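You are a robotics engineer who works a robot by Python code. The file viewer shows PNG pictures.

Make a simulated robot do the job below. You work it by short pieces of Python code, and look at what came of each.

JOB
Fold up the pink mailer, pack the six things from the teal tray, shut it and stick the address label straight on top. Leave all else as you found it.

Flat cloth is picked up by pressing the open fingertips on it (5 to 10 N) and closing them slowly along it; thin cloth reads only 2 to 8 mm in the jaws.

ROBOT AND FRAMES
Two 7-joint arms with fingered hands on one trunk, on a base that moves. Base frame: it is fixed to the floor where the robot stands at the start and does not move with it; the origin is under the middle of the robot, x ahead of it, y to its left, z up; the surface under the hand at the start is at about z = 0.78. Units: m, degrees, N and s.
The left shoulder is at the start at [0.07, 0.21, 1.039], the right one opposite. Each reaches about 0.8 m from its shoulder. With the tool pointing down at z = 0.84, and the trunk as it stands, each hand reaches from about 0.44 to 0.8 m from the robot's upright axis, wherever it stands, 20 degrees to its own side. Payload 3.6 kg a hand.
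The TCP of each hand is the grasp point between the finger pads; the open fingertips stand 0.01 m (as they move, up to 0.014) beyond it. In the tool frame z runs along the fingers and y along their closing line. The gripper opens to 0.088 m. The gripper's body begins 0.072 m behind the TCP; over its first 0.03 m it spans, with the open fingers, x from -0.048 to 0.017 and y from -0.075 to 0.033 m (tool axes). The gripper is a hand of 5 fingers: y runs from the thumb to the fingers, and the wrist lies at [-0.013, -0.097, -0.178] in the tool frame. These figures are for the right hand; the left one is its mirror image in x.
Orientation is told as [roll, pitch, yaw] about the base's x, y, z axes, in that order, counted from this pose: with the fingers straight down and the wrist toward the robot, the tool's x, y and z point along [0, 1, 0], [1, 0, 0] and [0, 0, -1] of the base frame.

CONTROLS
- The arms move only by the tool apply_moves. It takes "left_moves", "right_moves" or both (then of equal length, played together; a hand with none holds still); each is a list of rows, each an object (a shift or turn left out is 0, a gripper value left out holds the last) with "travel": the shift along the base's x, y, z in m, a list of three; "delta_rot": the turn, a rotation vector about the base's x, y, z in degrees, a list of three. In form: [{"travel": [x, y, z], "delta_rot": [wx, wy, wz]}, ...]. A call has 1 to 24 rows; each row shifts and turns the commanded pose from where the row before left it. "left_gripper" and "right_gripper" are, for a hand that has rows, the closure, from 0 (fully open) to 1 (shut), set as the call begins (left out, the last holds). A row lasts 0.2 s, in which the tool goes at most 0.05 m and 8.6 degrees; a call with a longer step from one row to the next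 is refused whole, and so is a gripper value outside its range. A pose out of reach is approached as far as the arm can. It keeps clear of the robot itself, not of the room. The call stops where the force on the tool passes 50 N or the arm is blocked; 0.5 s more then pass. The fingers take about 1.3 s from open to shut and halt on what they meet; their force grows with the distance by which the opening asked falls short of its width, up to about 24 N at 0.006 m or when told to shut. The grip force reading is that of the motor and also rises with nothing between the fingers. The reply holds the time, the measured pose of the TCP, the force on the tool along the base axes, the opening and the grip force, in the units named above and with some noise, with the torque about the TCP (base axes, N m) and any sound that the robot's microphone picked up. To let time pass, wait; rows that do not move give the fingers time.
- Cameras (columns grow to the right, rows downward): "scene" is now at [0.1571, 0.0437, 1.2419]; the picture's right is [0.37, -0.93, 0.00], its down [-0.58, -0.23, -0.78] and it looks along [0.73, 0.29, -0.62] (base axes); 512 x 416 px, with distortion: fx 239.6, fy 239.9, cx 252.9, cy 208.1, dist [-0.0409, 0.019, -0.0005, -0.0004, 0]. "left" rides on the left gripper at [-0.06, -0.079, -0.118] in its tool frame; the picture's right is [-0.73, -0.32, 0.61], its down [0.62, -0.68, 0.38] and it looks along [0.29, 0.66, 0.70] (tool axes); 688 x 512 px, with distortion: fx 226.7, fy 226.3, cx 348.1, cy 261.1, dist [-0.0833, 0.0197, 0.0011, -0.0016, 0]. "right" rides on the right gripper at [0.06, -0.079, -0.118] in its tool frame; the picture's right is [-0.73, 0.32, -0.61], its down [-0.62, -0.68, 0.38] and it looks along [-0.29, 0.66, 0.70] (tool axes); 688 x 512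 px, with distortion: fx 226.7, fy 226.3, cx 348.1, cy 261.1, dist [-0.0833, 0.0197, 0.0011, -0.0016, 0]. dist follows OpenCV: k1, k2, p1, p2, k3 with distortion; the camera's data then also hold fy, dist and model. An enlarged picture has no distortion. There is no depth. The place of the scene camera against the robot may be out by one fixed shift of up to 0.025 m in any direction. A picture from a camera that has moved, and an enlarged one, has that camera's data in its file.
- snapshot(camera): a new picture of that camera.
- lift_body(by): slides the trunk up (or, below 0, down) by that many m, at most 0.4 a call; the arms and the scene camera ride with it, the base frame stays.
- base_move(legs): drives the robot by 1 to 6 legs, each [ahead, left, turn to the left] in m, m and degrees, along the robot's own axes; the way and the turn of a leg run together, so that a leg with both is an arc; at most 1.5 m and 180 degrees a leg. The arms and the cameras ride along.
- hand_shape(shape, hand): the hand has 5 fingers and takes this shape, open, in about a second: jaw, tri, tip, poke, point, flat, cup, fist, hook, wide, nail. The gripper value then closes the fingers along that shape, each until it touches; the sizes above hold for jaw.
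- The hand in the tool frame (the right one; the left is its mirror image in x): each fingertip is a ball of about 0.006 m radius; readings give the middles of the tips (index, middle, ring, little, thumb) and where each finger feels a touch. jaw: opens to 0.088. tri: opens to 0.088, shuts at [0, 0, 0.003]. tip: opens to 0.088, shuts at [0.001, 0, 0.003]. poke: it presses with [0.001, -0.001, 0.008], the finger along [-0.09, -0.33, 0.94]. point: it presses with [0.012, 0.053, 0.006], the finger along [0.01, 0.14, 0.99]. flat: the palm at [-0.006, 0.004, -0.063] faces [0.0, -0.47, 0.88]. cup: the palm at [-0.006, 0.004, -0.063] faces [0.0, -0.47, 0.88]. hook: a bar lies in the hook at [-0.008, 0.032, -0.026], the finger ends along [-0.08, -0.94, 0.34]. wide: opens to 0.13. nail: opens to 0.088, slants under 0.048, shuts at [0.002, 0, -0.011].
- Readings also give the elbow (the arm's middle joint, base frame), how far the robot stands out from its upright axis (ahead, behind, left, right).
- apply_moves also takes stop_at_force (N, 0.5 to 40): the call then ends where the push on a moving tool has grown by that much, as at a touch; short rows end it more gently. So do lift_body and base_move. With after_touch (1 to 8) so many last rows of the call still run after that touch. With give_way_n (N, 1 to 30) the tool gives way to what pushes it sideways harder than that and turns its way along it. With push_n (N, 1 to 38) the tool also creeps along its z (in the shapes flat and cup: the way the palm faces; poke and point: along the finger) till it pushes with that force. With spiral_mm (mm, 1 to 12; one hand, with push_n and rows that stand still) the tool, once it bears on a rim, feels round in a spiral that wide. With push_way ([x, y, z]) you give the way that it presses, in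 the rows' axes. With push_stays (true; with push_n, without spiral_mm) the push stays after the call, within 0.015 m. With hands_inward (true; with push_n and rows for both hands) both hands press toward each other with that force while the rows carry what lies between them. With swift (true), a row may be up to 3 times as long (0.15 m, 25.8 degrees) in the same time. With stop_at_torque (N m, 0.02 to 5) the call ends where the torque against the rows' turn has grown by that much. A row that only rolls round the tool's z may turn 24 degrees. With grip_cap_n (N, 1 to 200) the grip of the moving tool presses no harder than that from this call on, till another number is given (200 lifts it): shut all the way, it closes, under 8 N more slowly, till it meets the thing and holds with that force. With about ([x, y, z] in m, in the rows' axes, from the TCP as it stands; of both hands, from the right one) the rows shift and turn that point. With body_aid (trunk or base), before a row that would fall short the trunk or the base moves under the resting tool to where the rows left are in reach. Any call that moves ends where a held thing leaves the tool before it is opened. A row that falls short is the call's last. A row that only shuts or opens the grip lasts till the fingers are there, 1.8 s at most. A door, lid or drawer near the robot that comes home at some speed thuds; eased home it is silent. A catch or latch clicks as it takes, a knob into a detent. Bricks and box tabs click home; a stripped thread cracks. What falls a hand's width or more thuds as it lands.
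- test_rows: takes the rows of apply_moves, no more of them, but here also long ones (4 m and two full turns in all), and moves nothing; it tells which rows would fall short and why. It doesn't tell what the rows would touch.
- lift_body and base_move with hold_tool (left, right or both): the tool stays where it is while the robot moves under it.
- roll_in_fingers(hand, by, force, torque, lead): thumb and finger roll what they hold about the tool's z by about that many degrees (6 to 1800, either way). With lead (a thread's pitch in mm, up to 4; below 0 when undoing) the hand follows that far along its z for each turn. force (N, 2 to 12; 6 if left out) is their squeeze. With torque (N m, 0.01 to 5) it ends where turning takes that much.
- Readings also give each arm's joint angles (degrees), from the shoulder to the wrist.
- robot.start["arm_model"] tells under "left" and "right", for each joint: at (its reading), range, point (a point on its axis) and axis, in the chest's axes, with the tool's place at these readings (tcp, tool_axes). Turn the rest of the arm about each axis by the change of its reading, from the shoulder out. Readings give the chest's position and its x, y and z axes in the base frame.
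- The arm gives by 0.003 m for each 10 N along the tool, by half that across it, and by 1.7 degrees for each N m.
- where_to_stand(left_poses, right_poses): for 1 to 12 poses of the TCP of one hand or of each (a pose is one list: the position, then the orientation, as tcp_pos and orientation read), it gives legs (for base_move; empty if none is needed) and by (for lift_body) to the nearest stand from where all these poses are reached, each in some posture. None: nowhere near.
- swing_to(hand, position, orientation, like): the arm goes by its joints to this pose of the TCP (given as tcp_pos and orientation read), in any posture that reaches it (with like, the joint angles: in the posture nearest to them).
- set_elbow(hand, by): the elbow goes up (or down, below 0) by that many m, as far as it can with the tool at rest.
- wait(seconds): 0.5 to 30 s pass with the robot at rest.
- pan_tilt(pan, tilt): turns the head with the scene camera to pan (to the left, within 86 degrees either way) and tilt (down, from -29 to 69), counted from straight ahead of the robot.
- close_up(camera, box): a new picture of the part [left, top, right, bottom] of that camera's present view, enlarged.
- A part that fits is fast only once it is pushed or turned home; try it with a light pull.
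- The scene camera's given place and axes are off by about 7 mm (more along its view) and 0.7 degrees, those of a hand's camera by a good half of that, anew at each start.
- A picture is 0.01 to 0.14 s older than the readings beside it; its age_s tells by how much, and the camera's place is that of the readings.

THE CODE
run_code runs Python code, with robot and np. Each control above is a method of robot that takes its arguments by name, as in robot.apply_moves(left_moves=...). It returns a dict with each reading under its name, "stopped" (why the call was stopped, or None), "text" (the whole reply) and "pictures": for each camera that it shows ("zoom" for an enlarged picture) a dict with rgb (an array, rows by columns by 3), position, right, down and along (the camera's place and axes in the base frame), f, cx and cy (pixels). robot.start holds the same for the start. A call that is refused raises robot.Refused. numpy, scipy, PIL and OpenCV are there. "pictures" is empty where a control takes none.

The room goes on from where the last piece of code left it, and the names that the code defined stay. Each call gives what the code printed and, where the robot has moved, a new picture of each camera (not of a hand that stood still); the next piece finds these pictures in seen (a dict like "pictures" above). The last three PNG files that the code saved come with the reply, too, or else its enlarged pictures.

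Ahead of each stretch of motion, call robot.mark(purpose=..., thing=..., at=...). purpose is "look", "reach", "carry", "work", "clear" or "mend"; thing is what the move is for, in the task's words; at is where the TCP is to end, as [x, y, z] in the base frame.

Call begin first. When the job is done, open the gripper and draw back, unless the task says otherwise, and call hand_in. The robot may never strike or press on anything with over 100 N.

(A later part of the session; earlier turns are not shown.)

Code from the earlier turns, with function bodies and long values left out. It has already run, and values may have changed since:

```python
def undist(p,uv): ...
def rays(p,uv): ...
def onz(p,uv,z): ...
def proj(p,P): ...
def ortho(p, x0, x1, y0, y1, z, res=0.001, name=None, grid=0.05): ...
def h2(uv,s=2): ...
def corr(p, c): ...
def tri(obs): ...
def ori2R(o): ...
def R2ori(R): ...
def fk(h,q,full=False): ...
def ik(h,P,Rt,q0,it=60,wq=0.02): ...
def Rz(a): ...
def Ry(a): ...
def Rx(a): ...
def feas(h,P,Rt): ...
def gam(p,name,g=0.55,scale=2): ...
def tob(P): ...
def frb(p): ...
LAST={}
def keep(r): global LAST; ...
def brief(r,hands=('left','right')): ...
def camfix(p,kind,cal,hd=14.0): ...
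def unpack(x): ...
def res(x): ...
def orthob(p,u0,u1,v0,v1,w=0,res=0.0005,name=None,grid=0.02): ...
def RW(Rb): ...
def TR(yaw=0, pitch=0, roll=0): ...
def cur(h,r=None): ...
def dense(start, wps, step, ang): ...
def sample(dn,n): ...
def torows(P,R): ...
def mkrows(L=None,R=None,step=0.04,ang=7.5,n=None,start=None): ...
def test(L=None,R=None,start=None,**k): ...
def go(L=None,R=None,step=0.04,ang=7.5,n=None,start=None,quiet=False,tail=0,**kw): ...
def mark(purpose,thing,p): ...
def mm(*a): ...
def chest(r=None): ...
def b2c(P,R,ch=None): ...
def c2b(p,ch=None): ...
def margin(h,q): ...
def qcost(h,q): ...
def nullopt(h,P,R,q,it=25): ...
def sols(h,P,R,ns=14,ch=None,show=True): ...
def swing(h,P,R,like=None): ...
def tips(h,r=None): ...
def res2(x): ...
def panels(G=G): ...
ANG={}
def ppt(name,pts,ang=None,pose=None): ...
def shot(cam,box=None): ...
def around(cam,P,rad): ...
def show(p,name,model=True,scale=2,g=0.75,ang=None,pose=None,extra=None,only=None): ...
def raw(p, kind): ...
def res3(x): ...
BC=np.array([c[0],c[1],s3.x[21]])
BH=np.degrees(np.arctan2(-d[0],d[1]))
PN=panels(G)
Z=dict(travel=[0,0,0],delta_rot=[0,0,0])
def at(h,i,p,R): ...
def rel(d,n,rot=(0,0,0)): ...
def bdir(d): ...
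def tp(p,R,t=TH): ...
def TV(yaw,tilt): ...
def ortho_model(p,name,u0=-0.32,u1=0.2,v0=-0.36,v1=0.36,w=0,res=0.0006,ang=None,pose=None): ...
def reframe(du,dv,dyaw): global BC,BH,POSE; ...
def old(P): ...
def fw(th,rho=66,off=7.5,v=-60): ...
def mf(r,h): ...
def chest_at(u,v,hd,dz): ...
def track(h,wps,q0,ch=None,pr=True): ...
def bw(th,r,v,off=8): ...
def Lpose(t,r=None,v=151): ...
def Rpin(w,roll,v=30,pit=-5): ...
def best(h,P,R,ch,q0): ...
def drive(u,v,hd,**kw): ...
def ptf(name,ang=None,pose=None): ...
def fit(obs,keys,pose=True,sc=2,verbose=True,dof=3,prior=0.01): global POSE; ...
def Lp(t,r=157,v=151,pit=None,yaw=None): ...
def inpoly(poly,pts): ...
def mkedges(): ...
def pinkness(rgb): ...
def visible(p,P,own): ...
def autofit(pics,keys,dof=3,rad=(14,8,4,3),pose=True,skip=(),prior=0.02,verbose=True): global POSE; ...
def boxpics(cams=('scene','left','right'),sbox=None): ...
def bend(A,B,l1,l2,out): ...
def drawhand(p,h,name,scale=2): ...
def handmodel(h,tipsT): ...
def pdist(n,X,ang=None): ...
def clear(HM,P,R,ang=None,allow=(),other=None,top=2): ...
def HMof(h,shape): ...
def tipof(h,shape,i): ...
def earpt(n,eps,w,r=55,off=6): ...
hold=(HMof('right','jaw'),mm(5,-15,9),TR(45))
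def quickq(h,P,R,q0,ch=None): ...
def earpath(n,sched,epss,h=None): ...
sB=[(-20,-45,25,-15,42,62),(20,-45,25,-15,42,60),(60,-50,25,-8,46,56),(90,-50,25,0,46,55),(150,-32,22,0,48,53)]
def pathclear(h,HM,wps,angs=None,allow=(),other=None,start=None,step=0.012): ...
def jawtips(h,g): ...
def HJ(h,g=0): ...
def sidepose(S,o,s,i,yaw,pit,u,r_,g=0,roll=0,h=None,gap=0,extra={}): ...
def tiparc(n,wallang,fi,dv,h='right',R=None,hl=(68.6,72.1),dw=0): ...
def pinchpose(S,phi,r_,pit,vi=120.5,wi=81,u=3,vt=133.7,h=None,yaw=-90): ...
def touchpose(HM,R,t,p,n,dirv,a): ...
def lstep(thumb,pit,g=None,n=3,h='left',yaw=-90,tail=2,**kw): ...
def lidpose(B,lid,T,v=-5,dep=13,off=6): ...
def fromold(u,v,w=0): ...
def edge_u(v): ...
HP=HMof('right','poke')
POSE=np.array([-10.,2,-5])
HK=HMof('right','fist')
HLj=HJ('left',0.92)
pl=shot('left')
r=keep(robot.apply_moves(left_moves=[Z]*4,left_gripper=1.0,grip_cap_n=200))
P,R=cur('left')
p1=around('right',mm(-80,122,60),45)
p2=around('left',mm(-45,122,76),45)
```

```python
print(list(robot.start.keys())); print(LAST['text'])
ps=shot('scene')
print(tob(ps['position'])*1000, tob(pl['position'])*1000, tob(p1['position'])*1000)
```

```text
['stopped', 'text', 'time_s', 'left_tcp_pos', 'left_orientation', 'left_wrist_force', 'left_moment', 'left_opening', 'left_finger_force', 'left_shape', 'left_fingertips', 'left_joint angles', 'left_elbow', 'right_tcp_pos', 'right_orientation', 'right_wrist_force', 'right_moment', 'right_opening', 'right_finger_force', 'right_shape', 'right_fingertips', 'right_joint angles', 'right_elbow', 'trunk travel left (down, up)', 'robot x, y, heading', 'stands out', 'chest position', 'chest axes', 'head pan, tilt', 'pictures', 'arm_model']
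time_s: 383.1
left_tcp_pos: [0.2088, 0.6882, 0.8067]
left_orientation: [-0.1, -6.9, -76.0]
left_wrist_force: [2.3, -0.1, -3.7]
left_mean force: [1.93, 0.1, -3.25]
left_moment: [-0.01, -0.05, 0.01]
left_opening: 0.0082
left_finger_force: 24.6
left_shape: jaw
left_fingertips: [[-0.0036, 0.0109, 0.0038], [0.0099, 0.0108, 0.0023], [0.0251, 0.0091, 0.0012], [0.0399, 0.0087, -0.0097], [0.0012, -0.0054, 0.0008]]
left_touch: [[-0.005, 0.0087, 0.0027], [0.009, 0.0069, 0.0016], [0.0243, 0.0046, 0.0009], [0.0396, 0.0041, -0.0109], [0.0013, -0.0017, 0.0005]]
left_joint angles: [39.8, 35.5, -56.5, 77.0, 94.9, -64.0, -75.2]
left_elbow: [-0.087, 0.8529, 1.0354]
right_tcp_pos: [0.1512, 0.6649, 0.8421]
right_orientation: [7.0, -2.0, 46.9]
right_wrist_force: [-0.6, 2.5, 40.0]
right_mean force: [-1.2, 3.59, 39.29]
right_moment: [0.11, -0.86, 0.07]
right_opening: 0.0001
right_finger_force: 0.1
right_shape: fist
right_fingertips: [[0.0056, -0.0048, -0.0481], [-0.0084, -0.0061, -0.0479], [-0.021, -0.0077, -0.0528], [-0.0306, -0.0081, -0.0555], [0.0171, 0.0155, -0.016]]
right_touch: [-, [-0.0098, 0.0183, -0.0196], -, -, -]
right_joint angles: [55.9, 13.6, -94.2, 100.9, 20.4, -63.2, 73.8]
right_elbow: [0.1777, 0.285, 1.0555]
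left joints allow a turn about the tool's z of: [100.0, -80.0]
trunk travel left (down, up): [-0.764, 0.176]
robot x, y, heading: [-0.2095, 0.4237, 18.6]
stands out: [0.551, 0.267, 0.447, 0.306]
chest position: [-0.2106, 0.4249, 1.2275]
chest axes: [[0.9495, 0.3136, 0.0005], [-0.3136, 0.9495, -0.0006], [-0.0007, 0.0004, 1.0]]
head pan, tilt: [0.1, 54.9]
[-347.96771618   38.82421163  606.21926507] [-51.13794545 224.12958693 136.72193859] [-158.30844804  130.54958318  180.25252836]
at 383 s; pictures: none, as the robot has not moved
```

```python
p1=around('right',mm(-80,122,78),20)
p2=around('left',mm(-25,122,78),28)
show(p1,'a.png',model=False,scale=1.3,g=0.45)
show(p2,'b.png',model=False,scale=1.3,g=0.5)
A=dict(ANG);A.update(sL=80,iL=100,oL=90)
show(p2,'c.png',model=True,scale=1.3,g=0.5,ang=A,only=['oL','sL'])
for n in ['oL','sL','iL','eFL']: print(n,PN[n])
```

```text
oL ('base', (0, 126), (1, 0), [(82.5, 126), (82.5, 204), (-82.5, 204), (-82.5, 126)])
sL ('oL', (0, 204), (1, 0), [(78.5, 204), (78.5, 211), (-78.5, 211), (-78.5, 204)])
iL ('sL', (0, 211), (1, 0), [(78.5, 211), (75.5, 286.5), (-75.5, 286.5), (-78.5, 211)])
eFL ('F', (0, 122.8), (1, 0), [(-84.6, 122.8), (-84.6, 196.0), (-88, 199.5), (-141, 199.5), (-153.5, 174), (-156.5, 122.8)])
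at 383 s; pictures: a.png, b.png, c.png
```

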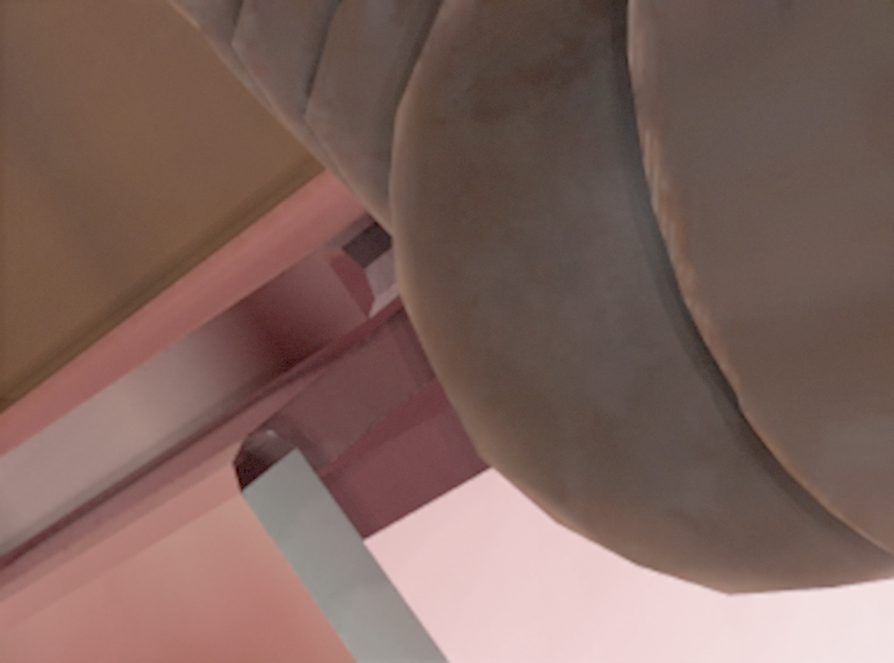

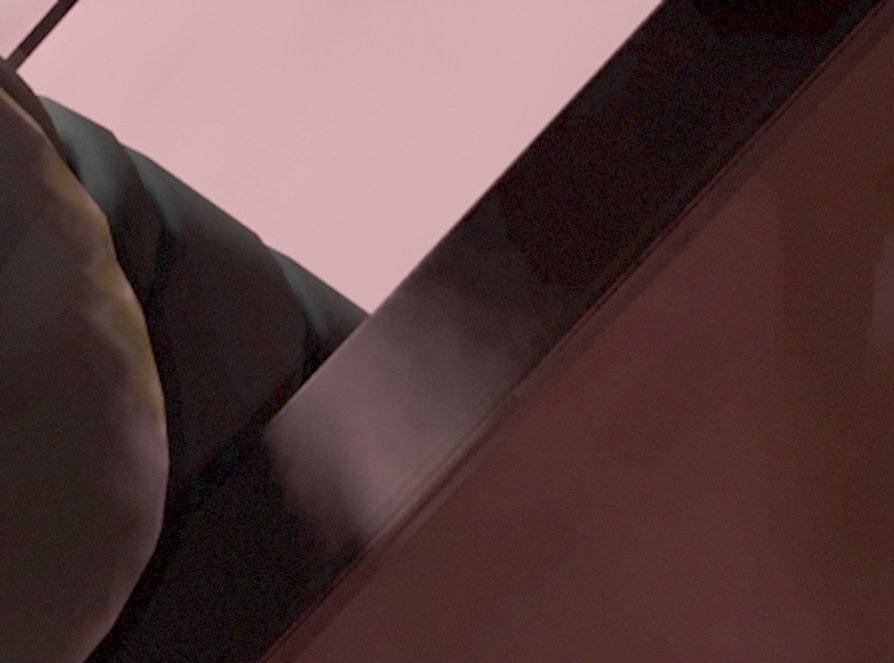

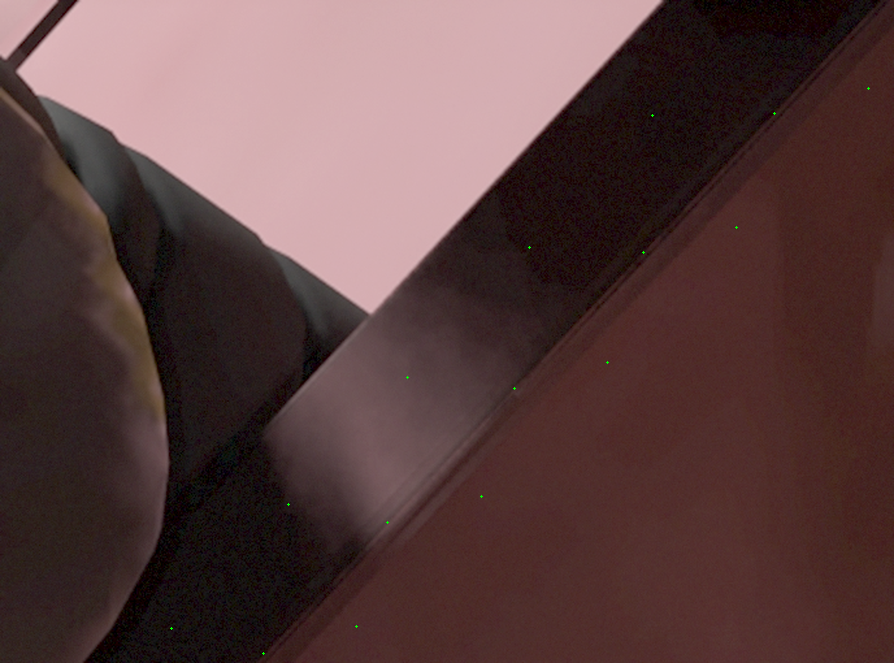

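```python
p1=around('right',mm(-80,122,60),45)
show(p1,'a.png',model=False,scale=1.3,g=0.5)
def ray(p,x,y,scale=1.3):
    d=p['along']+p['right']*((x+0.5)/scale-0.5-p['cx'])/p['f']+p['down']*((y+0.5)/scale-0.5-p['cy'])/p['f']
    o=tob(p['position']);d=tob(p['position']+d)-o
    return o*1000,d/np.linalg.norm(d)
def hit(p,x,y,ax,val,scale=1.3):
    o,d=ray(p,x,y,scale);return (o+d*(val-o[ax])/d[ax]).round(1)
print('F top outer',hit(p1,485,320,2,76.3),'inner',hit(p1,514,301,2,76.5))
print('F bottom',hit(p1,93,548,2,-1.4))
print('outer wall top',hit(p1,531,193,2,76.6),hit(p1,550,225,2,76.6),'bottom',hit(p1,73,506,2,-1.4),hit(p1,92,533,2,-1.4))
```

```text
F top outer [-88.4 122.7  76.3] inner [-86.3 122.5  76.5]
F bottom [-80.6 122.8  -1.4]
outer wall top [-81.  126.7  76.6] [-81.3 124.6  76.6] bottom [-80.  126.5  -1.4] [-79.9 123.8  -1.4]
at 383 s; pictures: a.png
```

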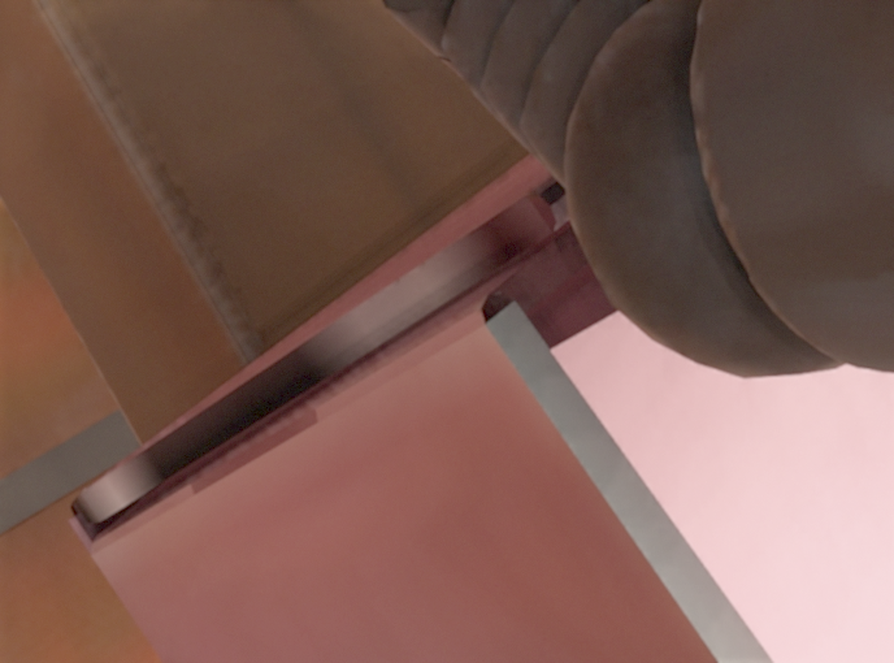

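```python
def touch(h,r=None):
    r=r or LAST;P,R=cur(h,r)
    return [None if t is None else ((P+R@np.array(t))*1000).round(1).tolist() for t in r.get(h+'_touch',[])]
mark('work','left inner wall: press its top down',cur('right')[0]+mm(0,-4,-2))
r=keep(robot.apply_moves(right_moves=rel((0,-0.5,15.5),4)+[Z])); brief(r,['right']); print(touch('right'))
```

```text
t 384.8 stopped: None base [-0.2095, 0.4237, 18.6]
  right uvw [-66.6 122.4  60.9] ori [7.4, -0.3, 46.8] F [1.  5.  6.6] open 0.0001 grip 0.1 q [56.2, 13.9, -93.7, 101.6, 22.6, -64.0, 73.1]
    left_touch : [[-0.0054, 0.009, 0.0026], [0.009, 0.0075, 0.0012], [0.0239, 0.0056, 0.0021], [0.038, 0.0053, -0.0094], [0.0013, -0.0003, 0.0011]]
    right_touch : [None, [-0.0115, 0.0183, -0.0208], None, None, None]
    right joints allow a turn about the tool's z of : [20.0, -50.0]
[None, [-44.1, 117.4, 80.1], None, None, None]
at 385 s; pictures: scene
```

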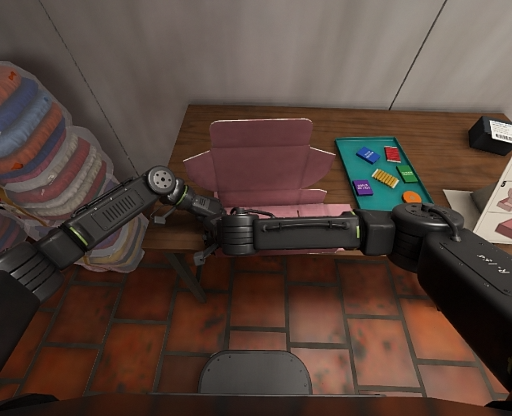

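```python
r=keep(robot.wait(seconds=0.5)) if False else LAST
brief(r); print(touch('left'))
p1=around('right',mm(-80,122,60),45)
p2=around('left',mm(-45,122,76),45)
show(p1,'a.png',model=False,scale=1.3,g=0.5)
show(p2,'b.png',model=False,scale=1.3,g=0.5)
```

```text
t 384.8 stopped: None base [-0.2095, 0.4237, 18.6]
  left uvw [ -0.2 125.4  24.3] ori [-0.1, -6.9, -76.0] F [-1.2 -2.5 -2.4] open 0.0077 grip 23.9 q [39.7, 35.8, -56.5, 77.9, 94.8, -63.8, -74.8]
  right uvw [-66.6 122.4  60.9] ori [7.4, -0.3, 46.8] F [1.  5.  6.6] open 0.0001 grip 0.1 q [56.2, 13.9, -93.7, 101.6, 22.6, -64.0, 73.1]
    left_touch : [[-0.0054, 0.009, 0.0026], [0.009, 0.0075, 0.0012], [0.0239, 0.0056, 0.0021], [0.038, 0.0053, -0.0094], [0.0013, -0.0003, 0.0011]]
    right_touch : [None, [-0.0115, 0.0183, -0.0208], None, None, None]
    right joints allow a turn about the tool's z of : [20.0, -50.0]
[[-6.7, 116.9, 22.8], [7.8, 116.7, 24.0], [22.8, 116.5, 22.8], [37.0, 116.3, 34.2], [1.2, 125.4, 23.1]]
at 385 s; pictures: a.png, b.png
```

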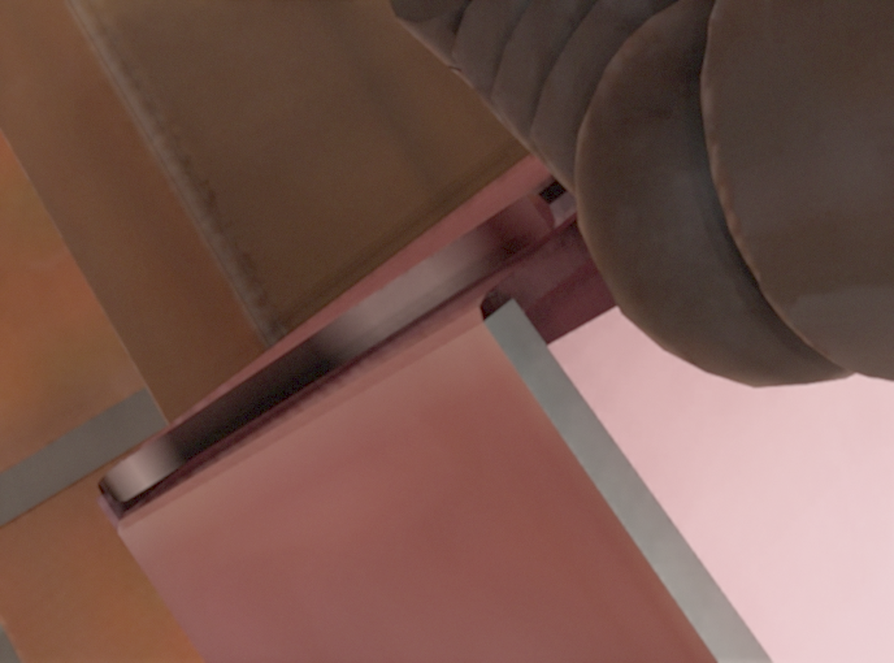

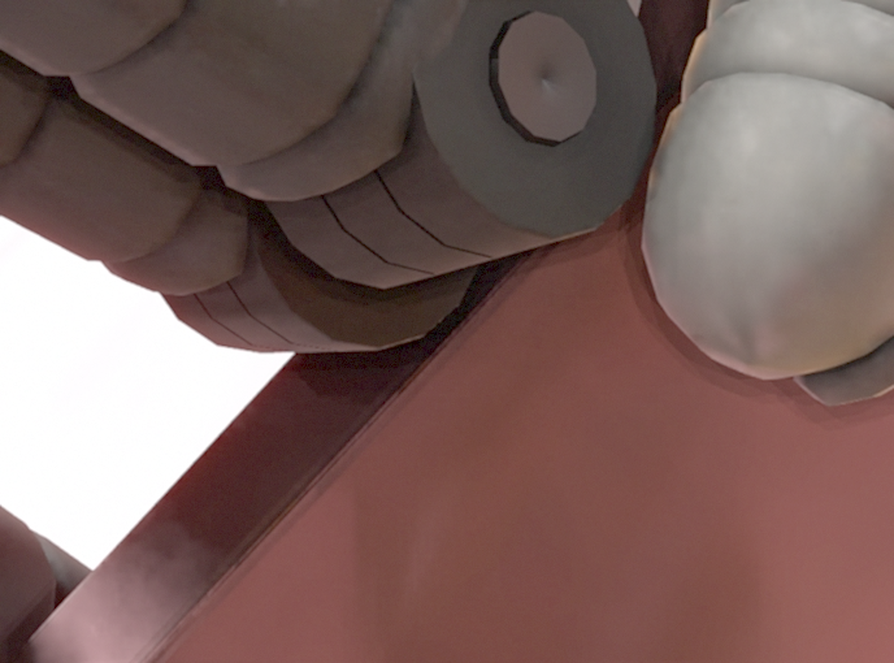

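```python
r=keep(robot.apply_moves(left_moves=[Z]*2,grip_cap_n=9))
r=keep(robot.apply_moves(right_moves=rel((0,-1,-16),8)+[Z]*2,stop_at_force=34)); brief(r); print(touch('right'),touch('left'))
p1=around('right',mm(-80,122,60),45)
p2=around('left',mm(-25,122,78),28)
show(p1,'a.png',model=False,scale=1.3,g=0.5)
show(p2,'b.png',model=False,scale=1.3,g=0.5)
```

```text
t 388.2 stopped: None base [-0.2095, 0.4237, 18.6]
  left uvw [ -0.5 125.   24.4] ori [0.2, -6.8, -75.9] F [ 2.4 -0.5 -2.8] open 0.0094 grip 8.5 q [39.8, 35.5, -56.5, 77.2, 94.8, -63.8, -75.1]
  right uvw [-64.1 123.1  58.5] ori [7.1, -2.0, 46.9] F [ 2.1  2.  40.6] open 0.0001 grip 0.1 q [55.4, 13.7, -93.7, 100.8, 20.3, -63.3, 73.3]
    left_mean force : [3.08, -0.2, -3.24]
    left_touch : [[-0.0062, 0.0082, 0.0036], [0.0091, 0.0071, 0.0024], [0.0229, 0.0049, 0.0003], [0.0374, 0.0032, -0.0107], [0.0006, -0.0019, 0.0013]]
    right_mean force : [0.74, 2.27, 39.73]
    right_touch : [None, [-0.0107, 0.0155, -0.0207], None, None, None]
    right joints allow a turn about the tool's z of : [90.0, -40.0]
    heard : click, click
[None, [-45.0, 117.5, 78.2], None, None, None] [[-7.8, 117.3, 21.7], [7.6, 116.5, 22.8], [21.5, 117.2, 24.7], [36.3, 118.2, 35.5], [0.3, 126.6, 22.8]]
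at 388 s; pictures: scene, a.png, b.png
```

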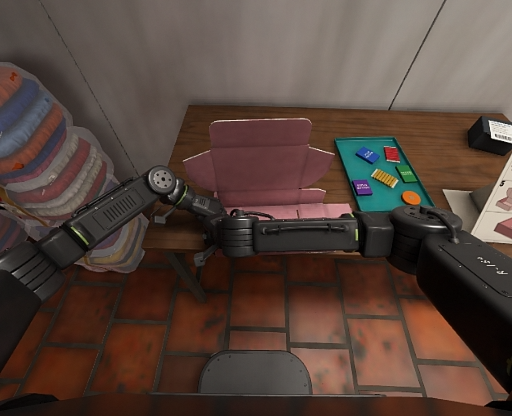

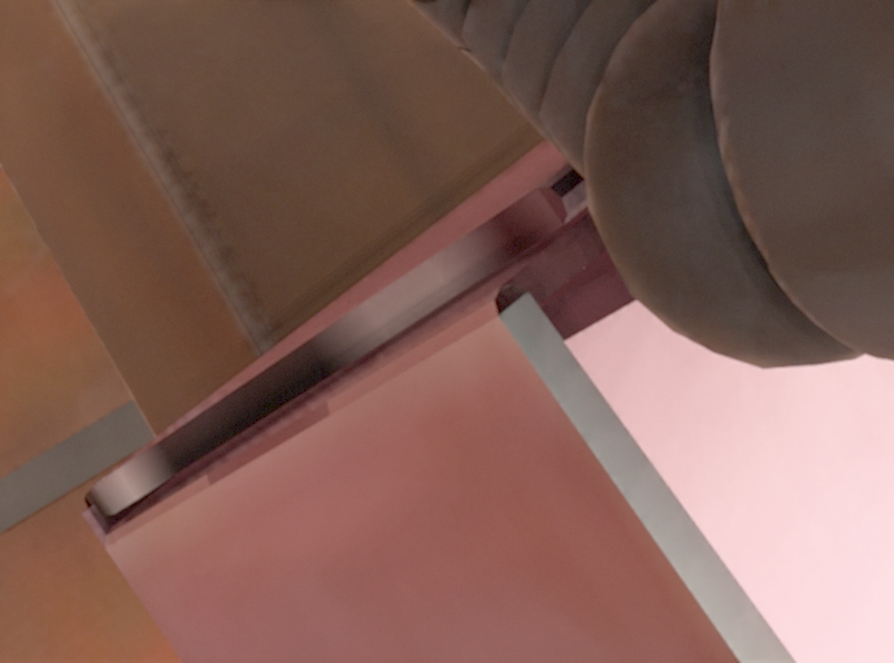

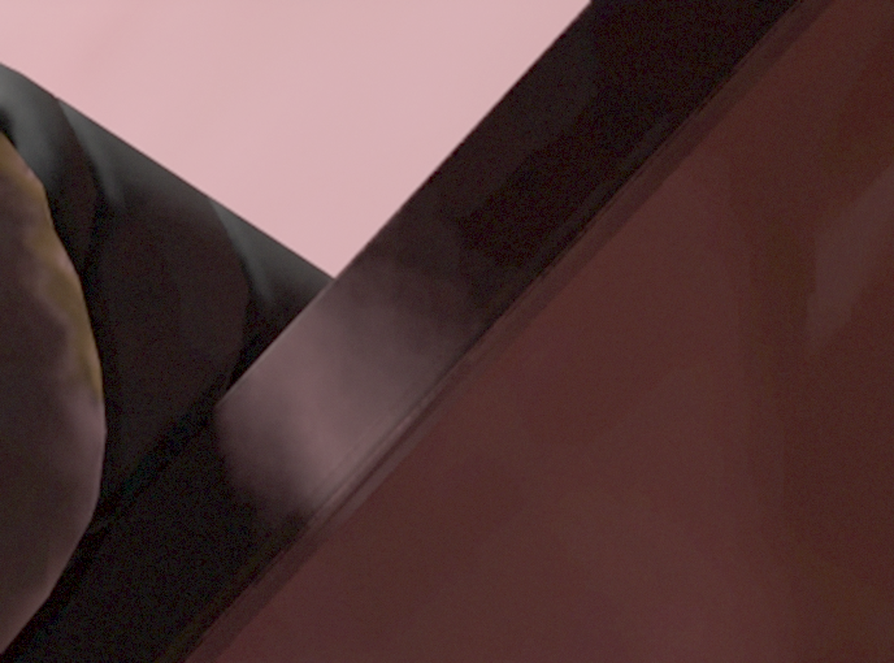

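```python
ANG.update(sL=88,iL=92,oL=90,F=85.5,eFL=90,eBL=90)
print('hold',(hold[1]*1000).round(0),np.round(hold[2],2))
rb=tob(np.array([-0.2095,0.4237,0.78]))*1000; print('robot',rb,BH)
def trial(du,dv,dy):
    global BC,BH
    sv=(BC.copy(),BH); reframe(du,dv,dy)
    out=([round(edge_u(v)) for v in (122,0,-122,-270)],(tob(np.array([-0.2095,0.4237,0.78]))*1000).round(0),(old(mm(76,-290,0))*1000).round(0),(old(mm(-76,-290,0))*1000).round(0))
    BC,BH=sv; return out
for d in [(0,0,-10),(0,15,-10),(-2,20,-10),(-4,20,-9)]: print(d,trial(*d))
```

```text
hold [  5. -15.   9.] [[-0.71  0.71  0.  ]
 [ 0.71  0.71  0.  ]
 [ 0.    0.   -1.  ]]
robot [-489.29856878   33.97574633   -2.7392644 ] 21.56714421182644
(0, 0, -10) ([-80, -69, -59, -46], array([-488.,  -52.,   -3.]), array([-124., -321.,    0.]), array([-276., -312.,    0.]))
(0, 15, -10) ([-78, -68, -57, -45], array([-485.,  -66.,   -3.]), array([-126., -306.,    0.]), array([-277., -297.,    0.]))
(-2, 20, -10) ([-76, -65, -55, -42], array([-482.,  -71.,   -3.]), array([-128., -302.,    0.]), array([-280., -293.,    0.]))
(-4, 20, -9) ([-72, -63, -55, -45], array([-482.,  -62.,   -3.]), array([-125., -301.,    0.]), array([-277., -294.,    0.]))
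at 388 s; pictures: none, as the robot has not moved
```

```python
D=(0,12,-10)
def inframe(D,P,R):   # pose given in the frame moved by D -> current frame
    return mm(D[0],D[1],0)+Rz(D[2])@np.array(P), Rz(D[2])@R
E=earpath('eBR',sB,[-20]); (Pe,Re),_=E[0]; print(Pe*1000)
Pw,Rw=inframe(D,mm(40,-235,120),Re)
PL,RL=cur('left')
WL=[inframe(tuple(np.array(D)*f),PL,RL) for f in (0.33,0.66,1)]
PR,RR=cur('right')
WR=[(PR+mm(-5,-60,85),TR(30,8,6)),(Pw+mm(-30,90,25),TR(40,20,10)),(Pw,Rw)]
test(L=WL,R=[(PR+mm(0,0,45),RR)]+WR)
print(pathclear('right',HK,[(PR+mm(0,0,45),RR)]+WR,other=(HLj,)+cur('left'),start=(PR+mm(0,0,10),RR)))
```

```text
[ 110.68382725 -181.48694948   43.6298063 ]
every row is in reach
left fingertips at the last pose, as now bent (base frame): [[0.223, 0.693, 0.805], [0.238, 0.694, 0.806], [0.253, 0.697, 0.807], [0.266, 0.7, 0.818], [0.229, 0.711, 0.806]]
right fingertips at the last pose, as now bent (base frame): [[0.332, 0.333, 0.927], [0.342, 0.326, 0.925], [0.353, 0.317, 0.924], [0.361, 0.311, 0.924], [0.331, 0.369, 0.91]]
[((6, 'f4', 'oL'), (np.float64(-64.0), np.float64(123.0), np.float64(68.0))), ((15, 'f1', 'other palm'), (np.float64(-64.0), np.float64(123.0), np.float64(80.0))), ((20, 'f1', 'other palm'), (np.float64(-64.0), np.float64(123.0), np.float64(92.0)))]
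at 388 s; pictures: scene
```

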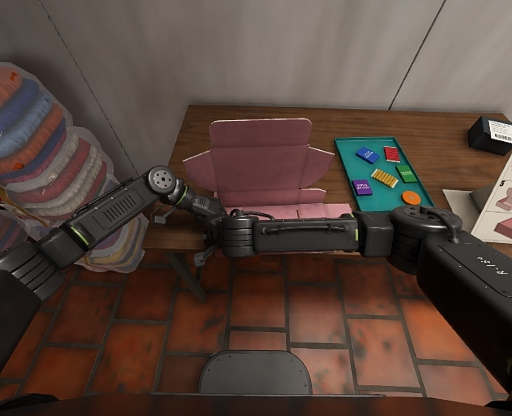

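```python
mark('clear','left wall of the mailer',PR+mm(0,0,45))
r=keep(robot.apply_moves(right_moves=rel((0,1,22),2)+rel((0,0,40),2),left_moves=[Z]*4,grip_cap_n=200)); brief(r)
PL,RL=cur('left')
WL=[inframe(tuple(np.array(D)*f),PL,RL) for f in (0.33,0.66,1)]
mark('carry','pink mailer: turn it so its right flap overhangs the edge',WL[-1][0])
r=go(L=WL,R=WR,step=0.04)
reframe(*D)
r=keep(robot.hand_shape(shape='poke',hand='right')); brief(r,['right'])
pics=boxpics(sbox=[150,80,400,283])
autofit(pics,['F','B','lid','T','fL','fR','eFR','eBR','oR'],3,prior=0.05,skip=('sL','iL'))
show(pics[0],'a.png'); show(pics[2],'b.png',scale=1.5)
```

```text
t 389.6 stopped: None base [-0.2095, 0.4237, 18.6]
  left uvw [  1.3 125.5  25.2] ori [-0.1, -6.9, -75.9] F [ 0.9  0.7 -1.5] open 0.0077 grip 23.6 q [39.7, 36.0, -56.5, 78.0, 94.8, -63.9, -74.7]
  right uvw [-66.8 120.6 101.7] ori [7.7, -0.1, 46.5] F [-0.2  0.5  0.6] open 0.0001 grip 0.0 q [60.0, 14.8, -91.2, 107.0, 27.3, -69.0, 73.0]
    left_touch : [[-0.0067, 0.0095, 0.0036], [0.0085, 0.0067, 0.0023], [0.0231, 0.0046, 0.0006], [0.0375, 0.0044, -0.0098], [-0.0001, -0.0019, 0.0008]]
    left joints allow a turn about the tool's z of : [100.0, -80.0]
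    right joints allow a turn about the tool's z of : [90.0, -50.0]
t 393.3 stopped: None base [-0.2095, 0.4237, 18.6]
  left uvw [ 21.9 133.3  24.1] ori [-0.1, -6.8, -85.7] F [ 0.6  0.1 -0.3] open 0.0074 grip 23.7 q [47.2, 31.5, -60.8, 64.7, 101.3, -72.2, -88.8]
  right uvw [-1.000e-01 -2.256e+02  1.203e+02] ori [15.1, -25.1, 56.7] F [-0.2  0.2 -0.1] open 0.0001 grip 0.2 q [93.8, 63.7, -136.7, 98.4, 42.5, 21.1, 48.0]
    left_touch : [[-0.0056, 0.0093, 0.0032], [0.009, 0.0069, 0.0017], [0.024, 0.0051, 0.0009], [0.038, 0.0044, -0.0114], [0.0012, -0.0022, 0.0011]]
    left joints allow a turn about the tool's z of : [30.0, -130.0]
    right joints allow a turn about the tool's z of : [10.0, -290.0]
t 394.9 stopped: None base [-0.2095, 0.4237, 18.6]
  right uvw [  41.2 -234.   120.1] ori [15.1, -25.1, 56.7] F [ 0.1 -0.3  0.3] open 0.0001 grip 0.0 q [93.7, 63.7, -136.7, 98.4, 42.5, 21.1, 47.9]
    left_touch : [[-0.0049, 0.009, 0.0032], [0.0089, 0.007, 0.002], [0.0236, 0.0056, 0.001], [0.0371, 0.0042, -0.0105], [0.0011, -0.0023, 0.0015]]
pose [ 2.9 -1.6  0.5] {'F': (84.9, 96), 'B': (88.4, 3), 'lid': (1.7, 10), 'T': (5.2, 91), 'fL': (7.6, 60), 'fR': (-0.2, 103), 'eFR': (-0.6, 60), 'eBR': (-0.5, 60), 'oR': (0.8, 28)} med px 0.7 n 717
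at 395 s; pictures: scene, right, left, a.png, b.png
```

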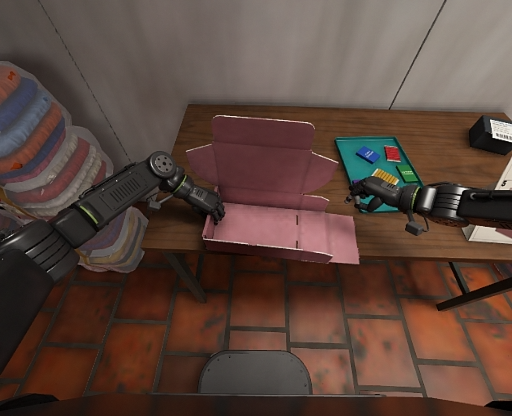

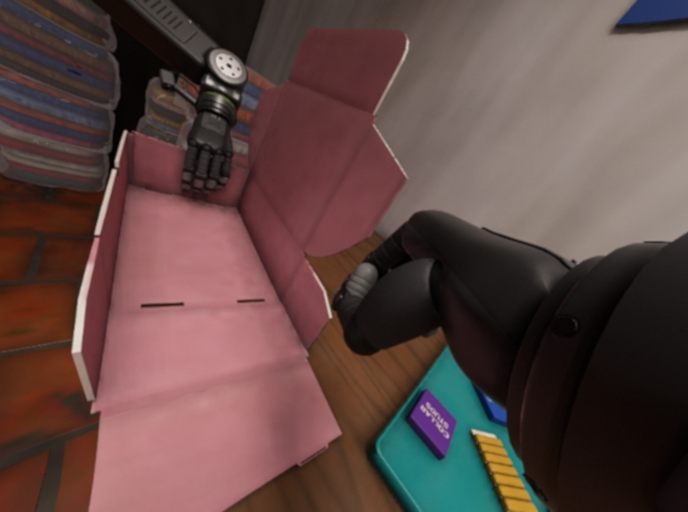

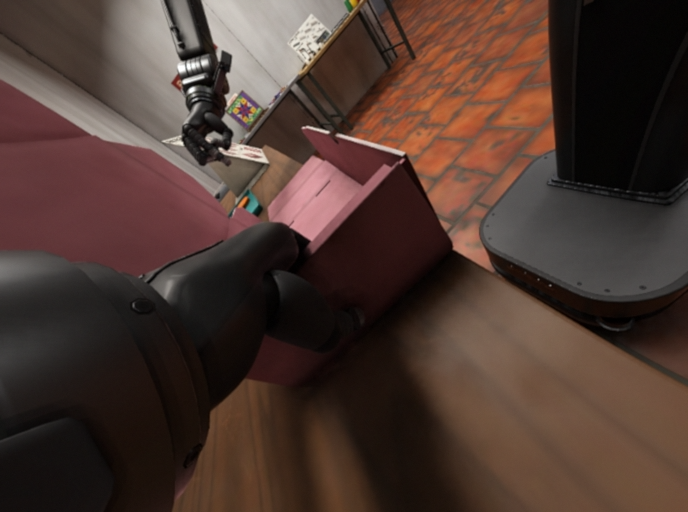

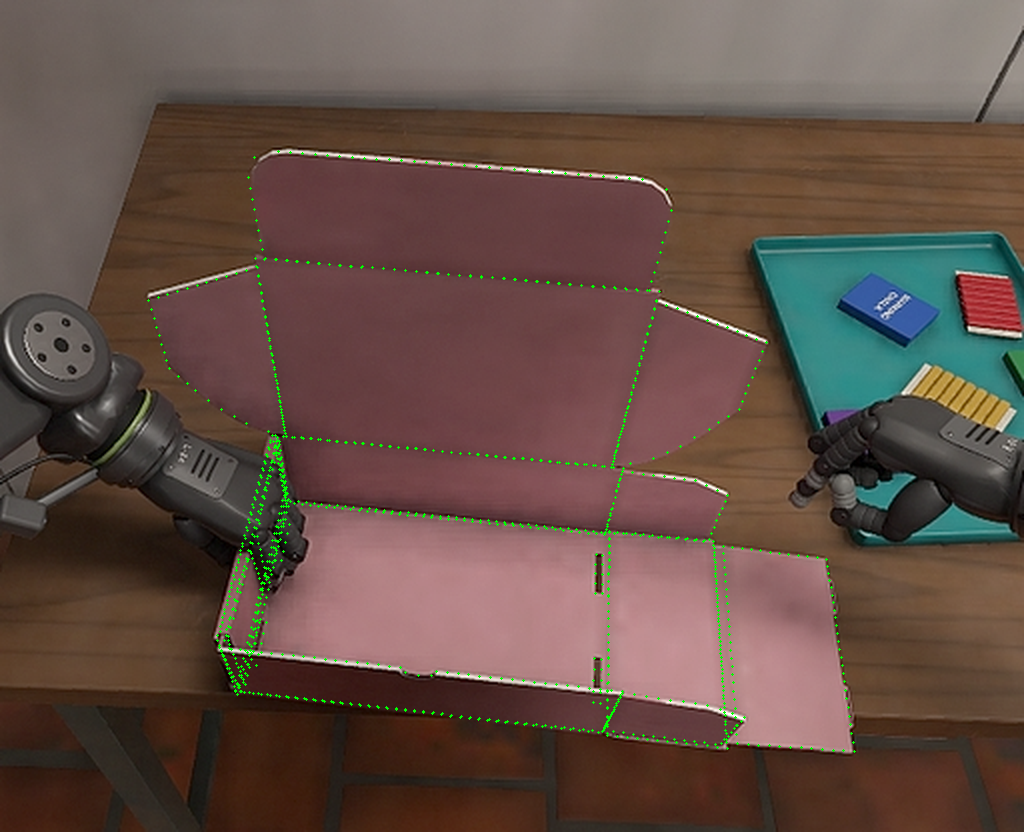

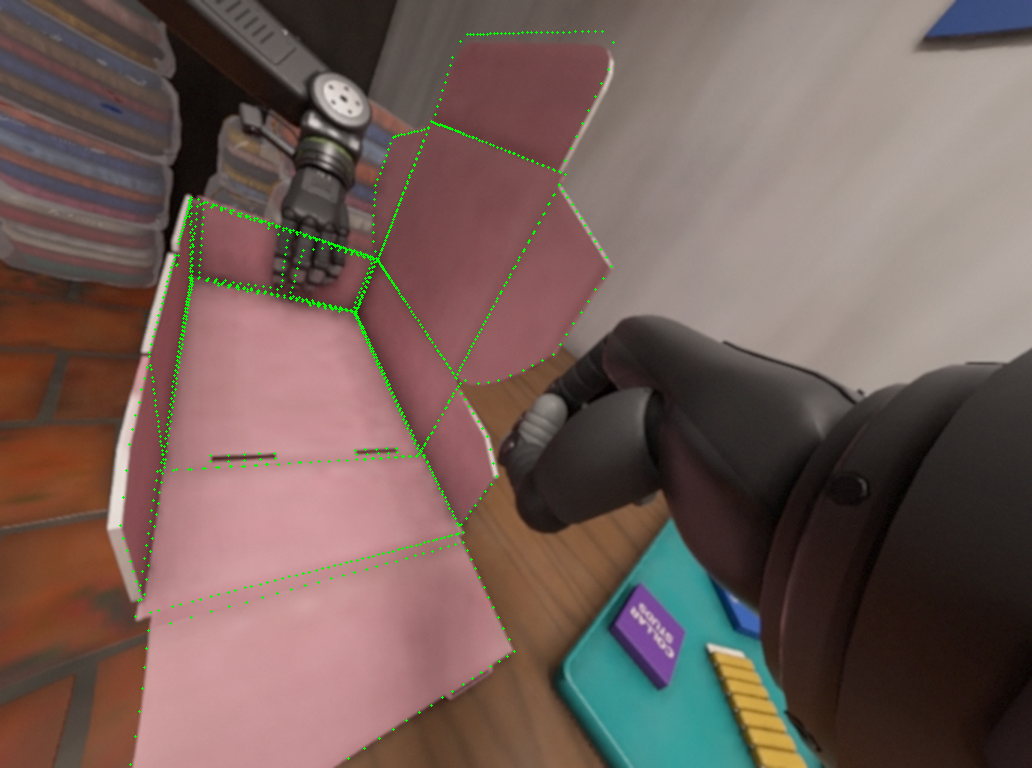

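```python
reframe(*POSE[:3]); print(BH,[round(edge_u(v)) for v in (122,0,-122,-270)])
PL,RL=cur('left'); print(PL*1000)
Rh=TR(-45); Ph=mm(5,15,9.5)
HLo=HJ('left',0)
WL=[(PL+mm(0,-3,35),RL),(PL+mm(0,-20,85),TR(-90,5)),(mm(5,50,100),TR(-60,2)),(mm(5,15,55),Rh),(mm(5,15,16),Rh)]
print(pathclear('left',HJ('left',0.5),WL[:2]),pathclear('left',HLo,WL[1:],start=WL[0]))
print('hold clear',clear(HLo,Ph,Rh,top=5))
holdL=(HLo,Ph,Rh)
E=earpath('eBR',sB,[-20,0,20,40,60,75,90,110,130,150])
for (pr_,a) in E: print((pr_[0]*1000).round(0),clear(HP,*pr_,a,allow=[('t0','eBR')],other=holdL,top=3))
Pe,Re=E[0][0]
WR=[(mm(50,-232,70),Re),(mm(90,-226,46),Re),(mm(112,-212,44),Re),(Pe,Re)]
print(pathclear('right',HP,WR,other=holdL))
test(L=WL,R=WR+[e[0] for e in E[1:]])
q0=LAST['right_joint angles']
Q=track('right',[cur('right')]+WR+[e[0] for e in E[1:]],q0)
print(robot.start['arm_model']['right'].keys() if isinstance(robot.start['arm_model']['right'],dict) else None)
print([j['range'] for j in robot.start['arm_model']['right']['joints']] if 'joints' in robot.start['arm_model']['right'] else '')
```

```text
12.082553471268563 [-80, -71, -61, -50]
[ -1.19399121 124.8155101   24.0607356 ]
[((0, 'palm', 'iL'), (np.float64(-1.0), np.float64(125.0), np.float64(24.0))), ((5, 'f0', 'iL'), (np.float64(-1.0), np.float64(124.0), np.float64(35.0))), ((6, 't4', 'oL'), (np.float64(-1.0), np.float64(112.0), np.float64(88.0)))] [((8, 't0', 'base'), (np.float64(5.0), np.float64(15.0), np.float64(16.0))), ((11, 't3', 'B'), (np.float64(5.0), np.float64(15.0), np.float64(28.0))), ((11, 't3', 'B'), (np.float64(5.0), np.float64(15.0), np.float64(40.0)))]
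hold clear [(1, 't0', 'base'), (10, 't3', 'B'), (28, 'f3', 'lid'), (40, 'cam', 'F'), (45, 'wrist', 'iL')]
[ 111. -181.   44.] [(-2, 'f0', 'eBR'), (25, 'palm', 'fR'), (44, 't0', 'oR')]
[  90. -187.   44.] [(-1, 'f0', 'eBR'), (20, 'palm', 'fR'), (36, 't0', 'oR')]
[  69. -185.   44.] [(0, 'f0', 'eBR'), (21, 'palm', 'fR'), (35, 't0', 'oR')]
[  51. -175.   46.] [(0, 'f0', 'eBR'), (20, 'palm', 'fR'), (37, 't0', 'oR')]
[  38. -160.   48.] [(0, 'f0', 'eBR'), (22, 'palm', 'fR'), (36, 'f1', 'B')]
[  31. -147.   48.] [(0, 'f0', 'eBR'), (23, 'f3', 'fR'), (34, 'f1', 'B')]
[  28. -133.   48.] [(-1, 'f0', 'eBR'), (24, 'f3', 'fR'), (34, 'f2', 'B')]
[  29. -114.   49.] [(0, 'f0', 'eBR'), (24, 'f3', 'fR'), (29, 'f2', 'B')]
[ 36. -97.  50.] [(0, 'f0', 'eBR'), (19, 'f3', 'fR'), (20, 'f3', 'lid')]
[ 49. -83.  50.] [(0, 'f0', 'eBR'), (8, 'f3', 'lid'), (9, 'f3', 'fR')]
[((-1, 'f4', 'eBR'), (np.float64(111.0), np.float64(-181.0), np.float64(44.0))), ((6, 'f4', 'eBR'), (np.float64(111.0), np.float64(-193.0), np.float64(44.0))), ((16, 't0', 'eBR'), (np.float64(97.0), np.float64(-221.0), np.float64(45.0)))]
every row is in reach
left fingertips at the last pose, as now bent (base frame): [[0.264, 0.589, 0.795], [0.271, 0.601, 0.796], [0.278, 0.614, 0.797], [0.286, 0.627, 0.809], [0.254, 0.603, 0.799]]
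right fingertips at the last pose, as now bent (base frame): [[0.322, 0.516, 0.832], [0.313, 0.493, 0.868], [0.319, 0.481, 0.87], [0.325, 0.471, 0.875], [0.306, 0.51, 0.866]]
right err mm 0.3 min margins [ 78.  60.  13.  41. 125.  44. 107.] start [  92.   64. -134.   98.   39.   20.   51.] end [ 26.  37. -56. 102.   4. -37.  45.]
dict_keys(['at', 'range', 'point', 'axis', 'slides', 'tcp', 'tool_axes'])
at 395 s; pictures: scene
```

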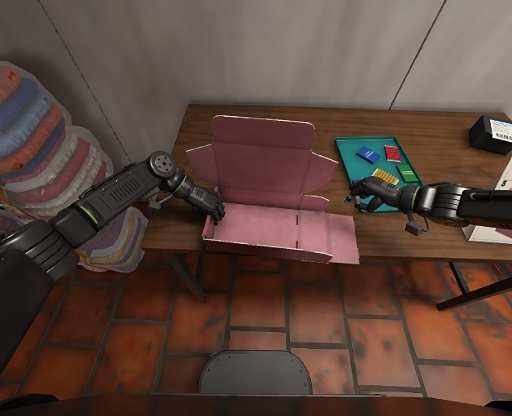

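```python
E=earpath('eBR',sB,[0,20,40,60,75,90,110,130,150])
Pe,Re=E[0][0]
WR=[(mm(52,-230,75),Re),(mm(86,-222,47),Re),(mm(98,-206,44),Re),(mm(97,-189,44),Re)]
print(pathclear('right',HP,WR,other=holdL))
print('elbow',tob(LAST['right_elbow'])*1000,'card',fromold(11,-630)*1000)
for P,R in [WR[1],WR[-1]]: print('wrist',(P+R@np.array([-.013,-.097,-.178]))*1000,'cam',(P+R@np.array([.06,-.079,-.118]))*1000)
```

```text
[((1, 't4', 'eBR'), (np.float64(97.0), np.float64(-189.0), np.float64(44.0))), ((6, 'f0', 'eBR'), (np.float64(98.0), np.float64(-201.0), np.float64(44.0))), ((6, 't0', 'eBR'), (np.float64(94.0), np.float64(-211.0), np.float64(45.0)))]
elbow [-214.5281111  -504.87882312  430.5607356 ] card [ 222.94017501 -602.21478255    0.        ]
wrist [  14.91748757 -375.99336456  158.78246776] cam [ -22.71471769 -291.94419111  130.98761985]
wrist [  25.91748757 -342.99336456  155.78246776] cam [ -11.71471769 -258.94419111  127.98761985]
at 395 s; pictures: none, as the robot has not moved
```

```python
mark('reach','mailer floor (to hold it) and back right ear',Ph)
r=keep(robot.apply_moves(left_moves=[Z]*2,left_gripper=0.0))
r=go(L=WL,R=WR[:3],step=0.03)
r=keep(robot.apply_moves(left_moves=rel((0,0,-6),2)+[Z]*3,push_n=28,push_stays=True)); brief(r,['left'])
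pics=boxpics(sbox=[150,80,400,283])
autofit(pics,['F','B','lid','T','fL','fR','eFR','eBR','oR'],3,prior=0.05,skip=('sL','iL'))
show(pics[0],'a.png'); show(pics[2],'b.png',scale=1.5)
```

```text
t 399.9 stopped: None base [-0.2095, 0.4237, 18.6]
  left uvw [ 3.3 13.9 13.3] ori [-0.1, 0.0, -32.9] F [0.2 0.1 0.5] open 0.0876 grip 0.0 q [43.0, 28.3, -71.6, 89.7, 44.9, -46.4, 7.8]
  right uvw [  95.2 -207.3   46.4] ori [15.1, -25.2, 56.8] F [ 0.3 -0.2 -0.1] open 0.0001 grip 0.0 q [74.3, 47.4, -124.5, 72.4, 41.5, 28.6, 51.7]
    left joints allow a turn about the tool's z of : [90.0, -60.0]
    right joints allow a turn about the tool's z of : [20.0, -60.0]
t 401.6 stopped: None base [-0.2095, 0.4237, 18.6]
  left uvw [ 5.7 15.2  8.2] ori [0.6, -2.0, -32.9] F [-4.6  5.  28.4] open 0.0866 grip 0.1 q [41.9, 27.8, -71.4, 87.7, 43.9, -43.0, 6.8]
    left_mean force : [-3.95, 2.48, 26.03]
    left_still pressing with : 28
    left_touch : [None, [0.0066, 0.0498, 0.009], None, None, [-0.0006, -0.0517, 0.0049]]
    right_mean force : [0.22, 0.34, -0.2]
    left joints allow a turn about the tool's z of : [90.0, -70.0]
pose [1.2 0.1 0.1] {'F': (83.9, 31), 'B': (89.1, 3), 'lid': (1.7, 6), 'T': (4.7, 56), 'fL': (7.2, 60), 'fR': (-2.5, 74), 'eFR': (-1.4, 24), 'eBR': (-0.5, 59), 'oR': (0.7, 25)} med px 0.73 n 495
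at 402 s; pictures: scene, right, left, a.png, b.png
```

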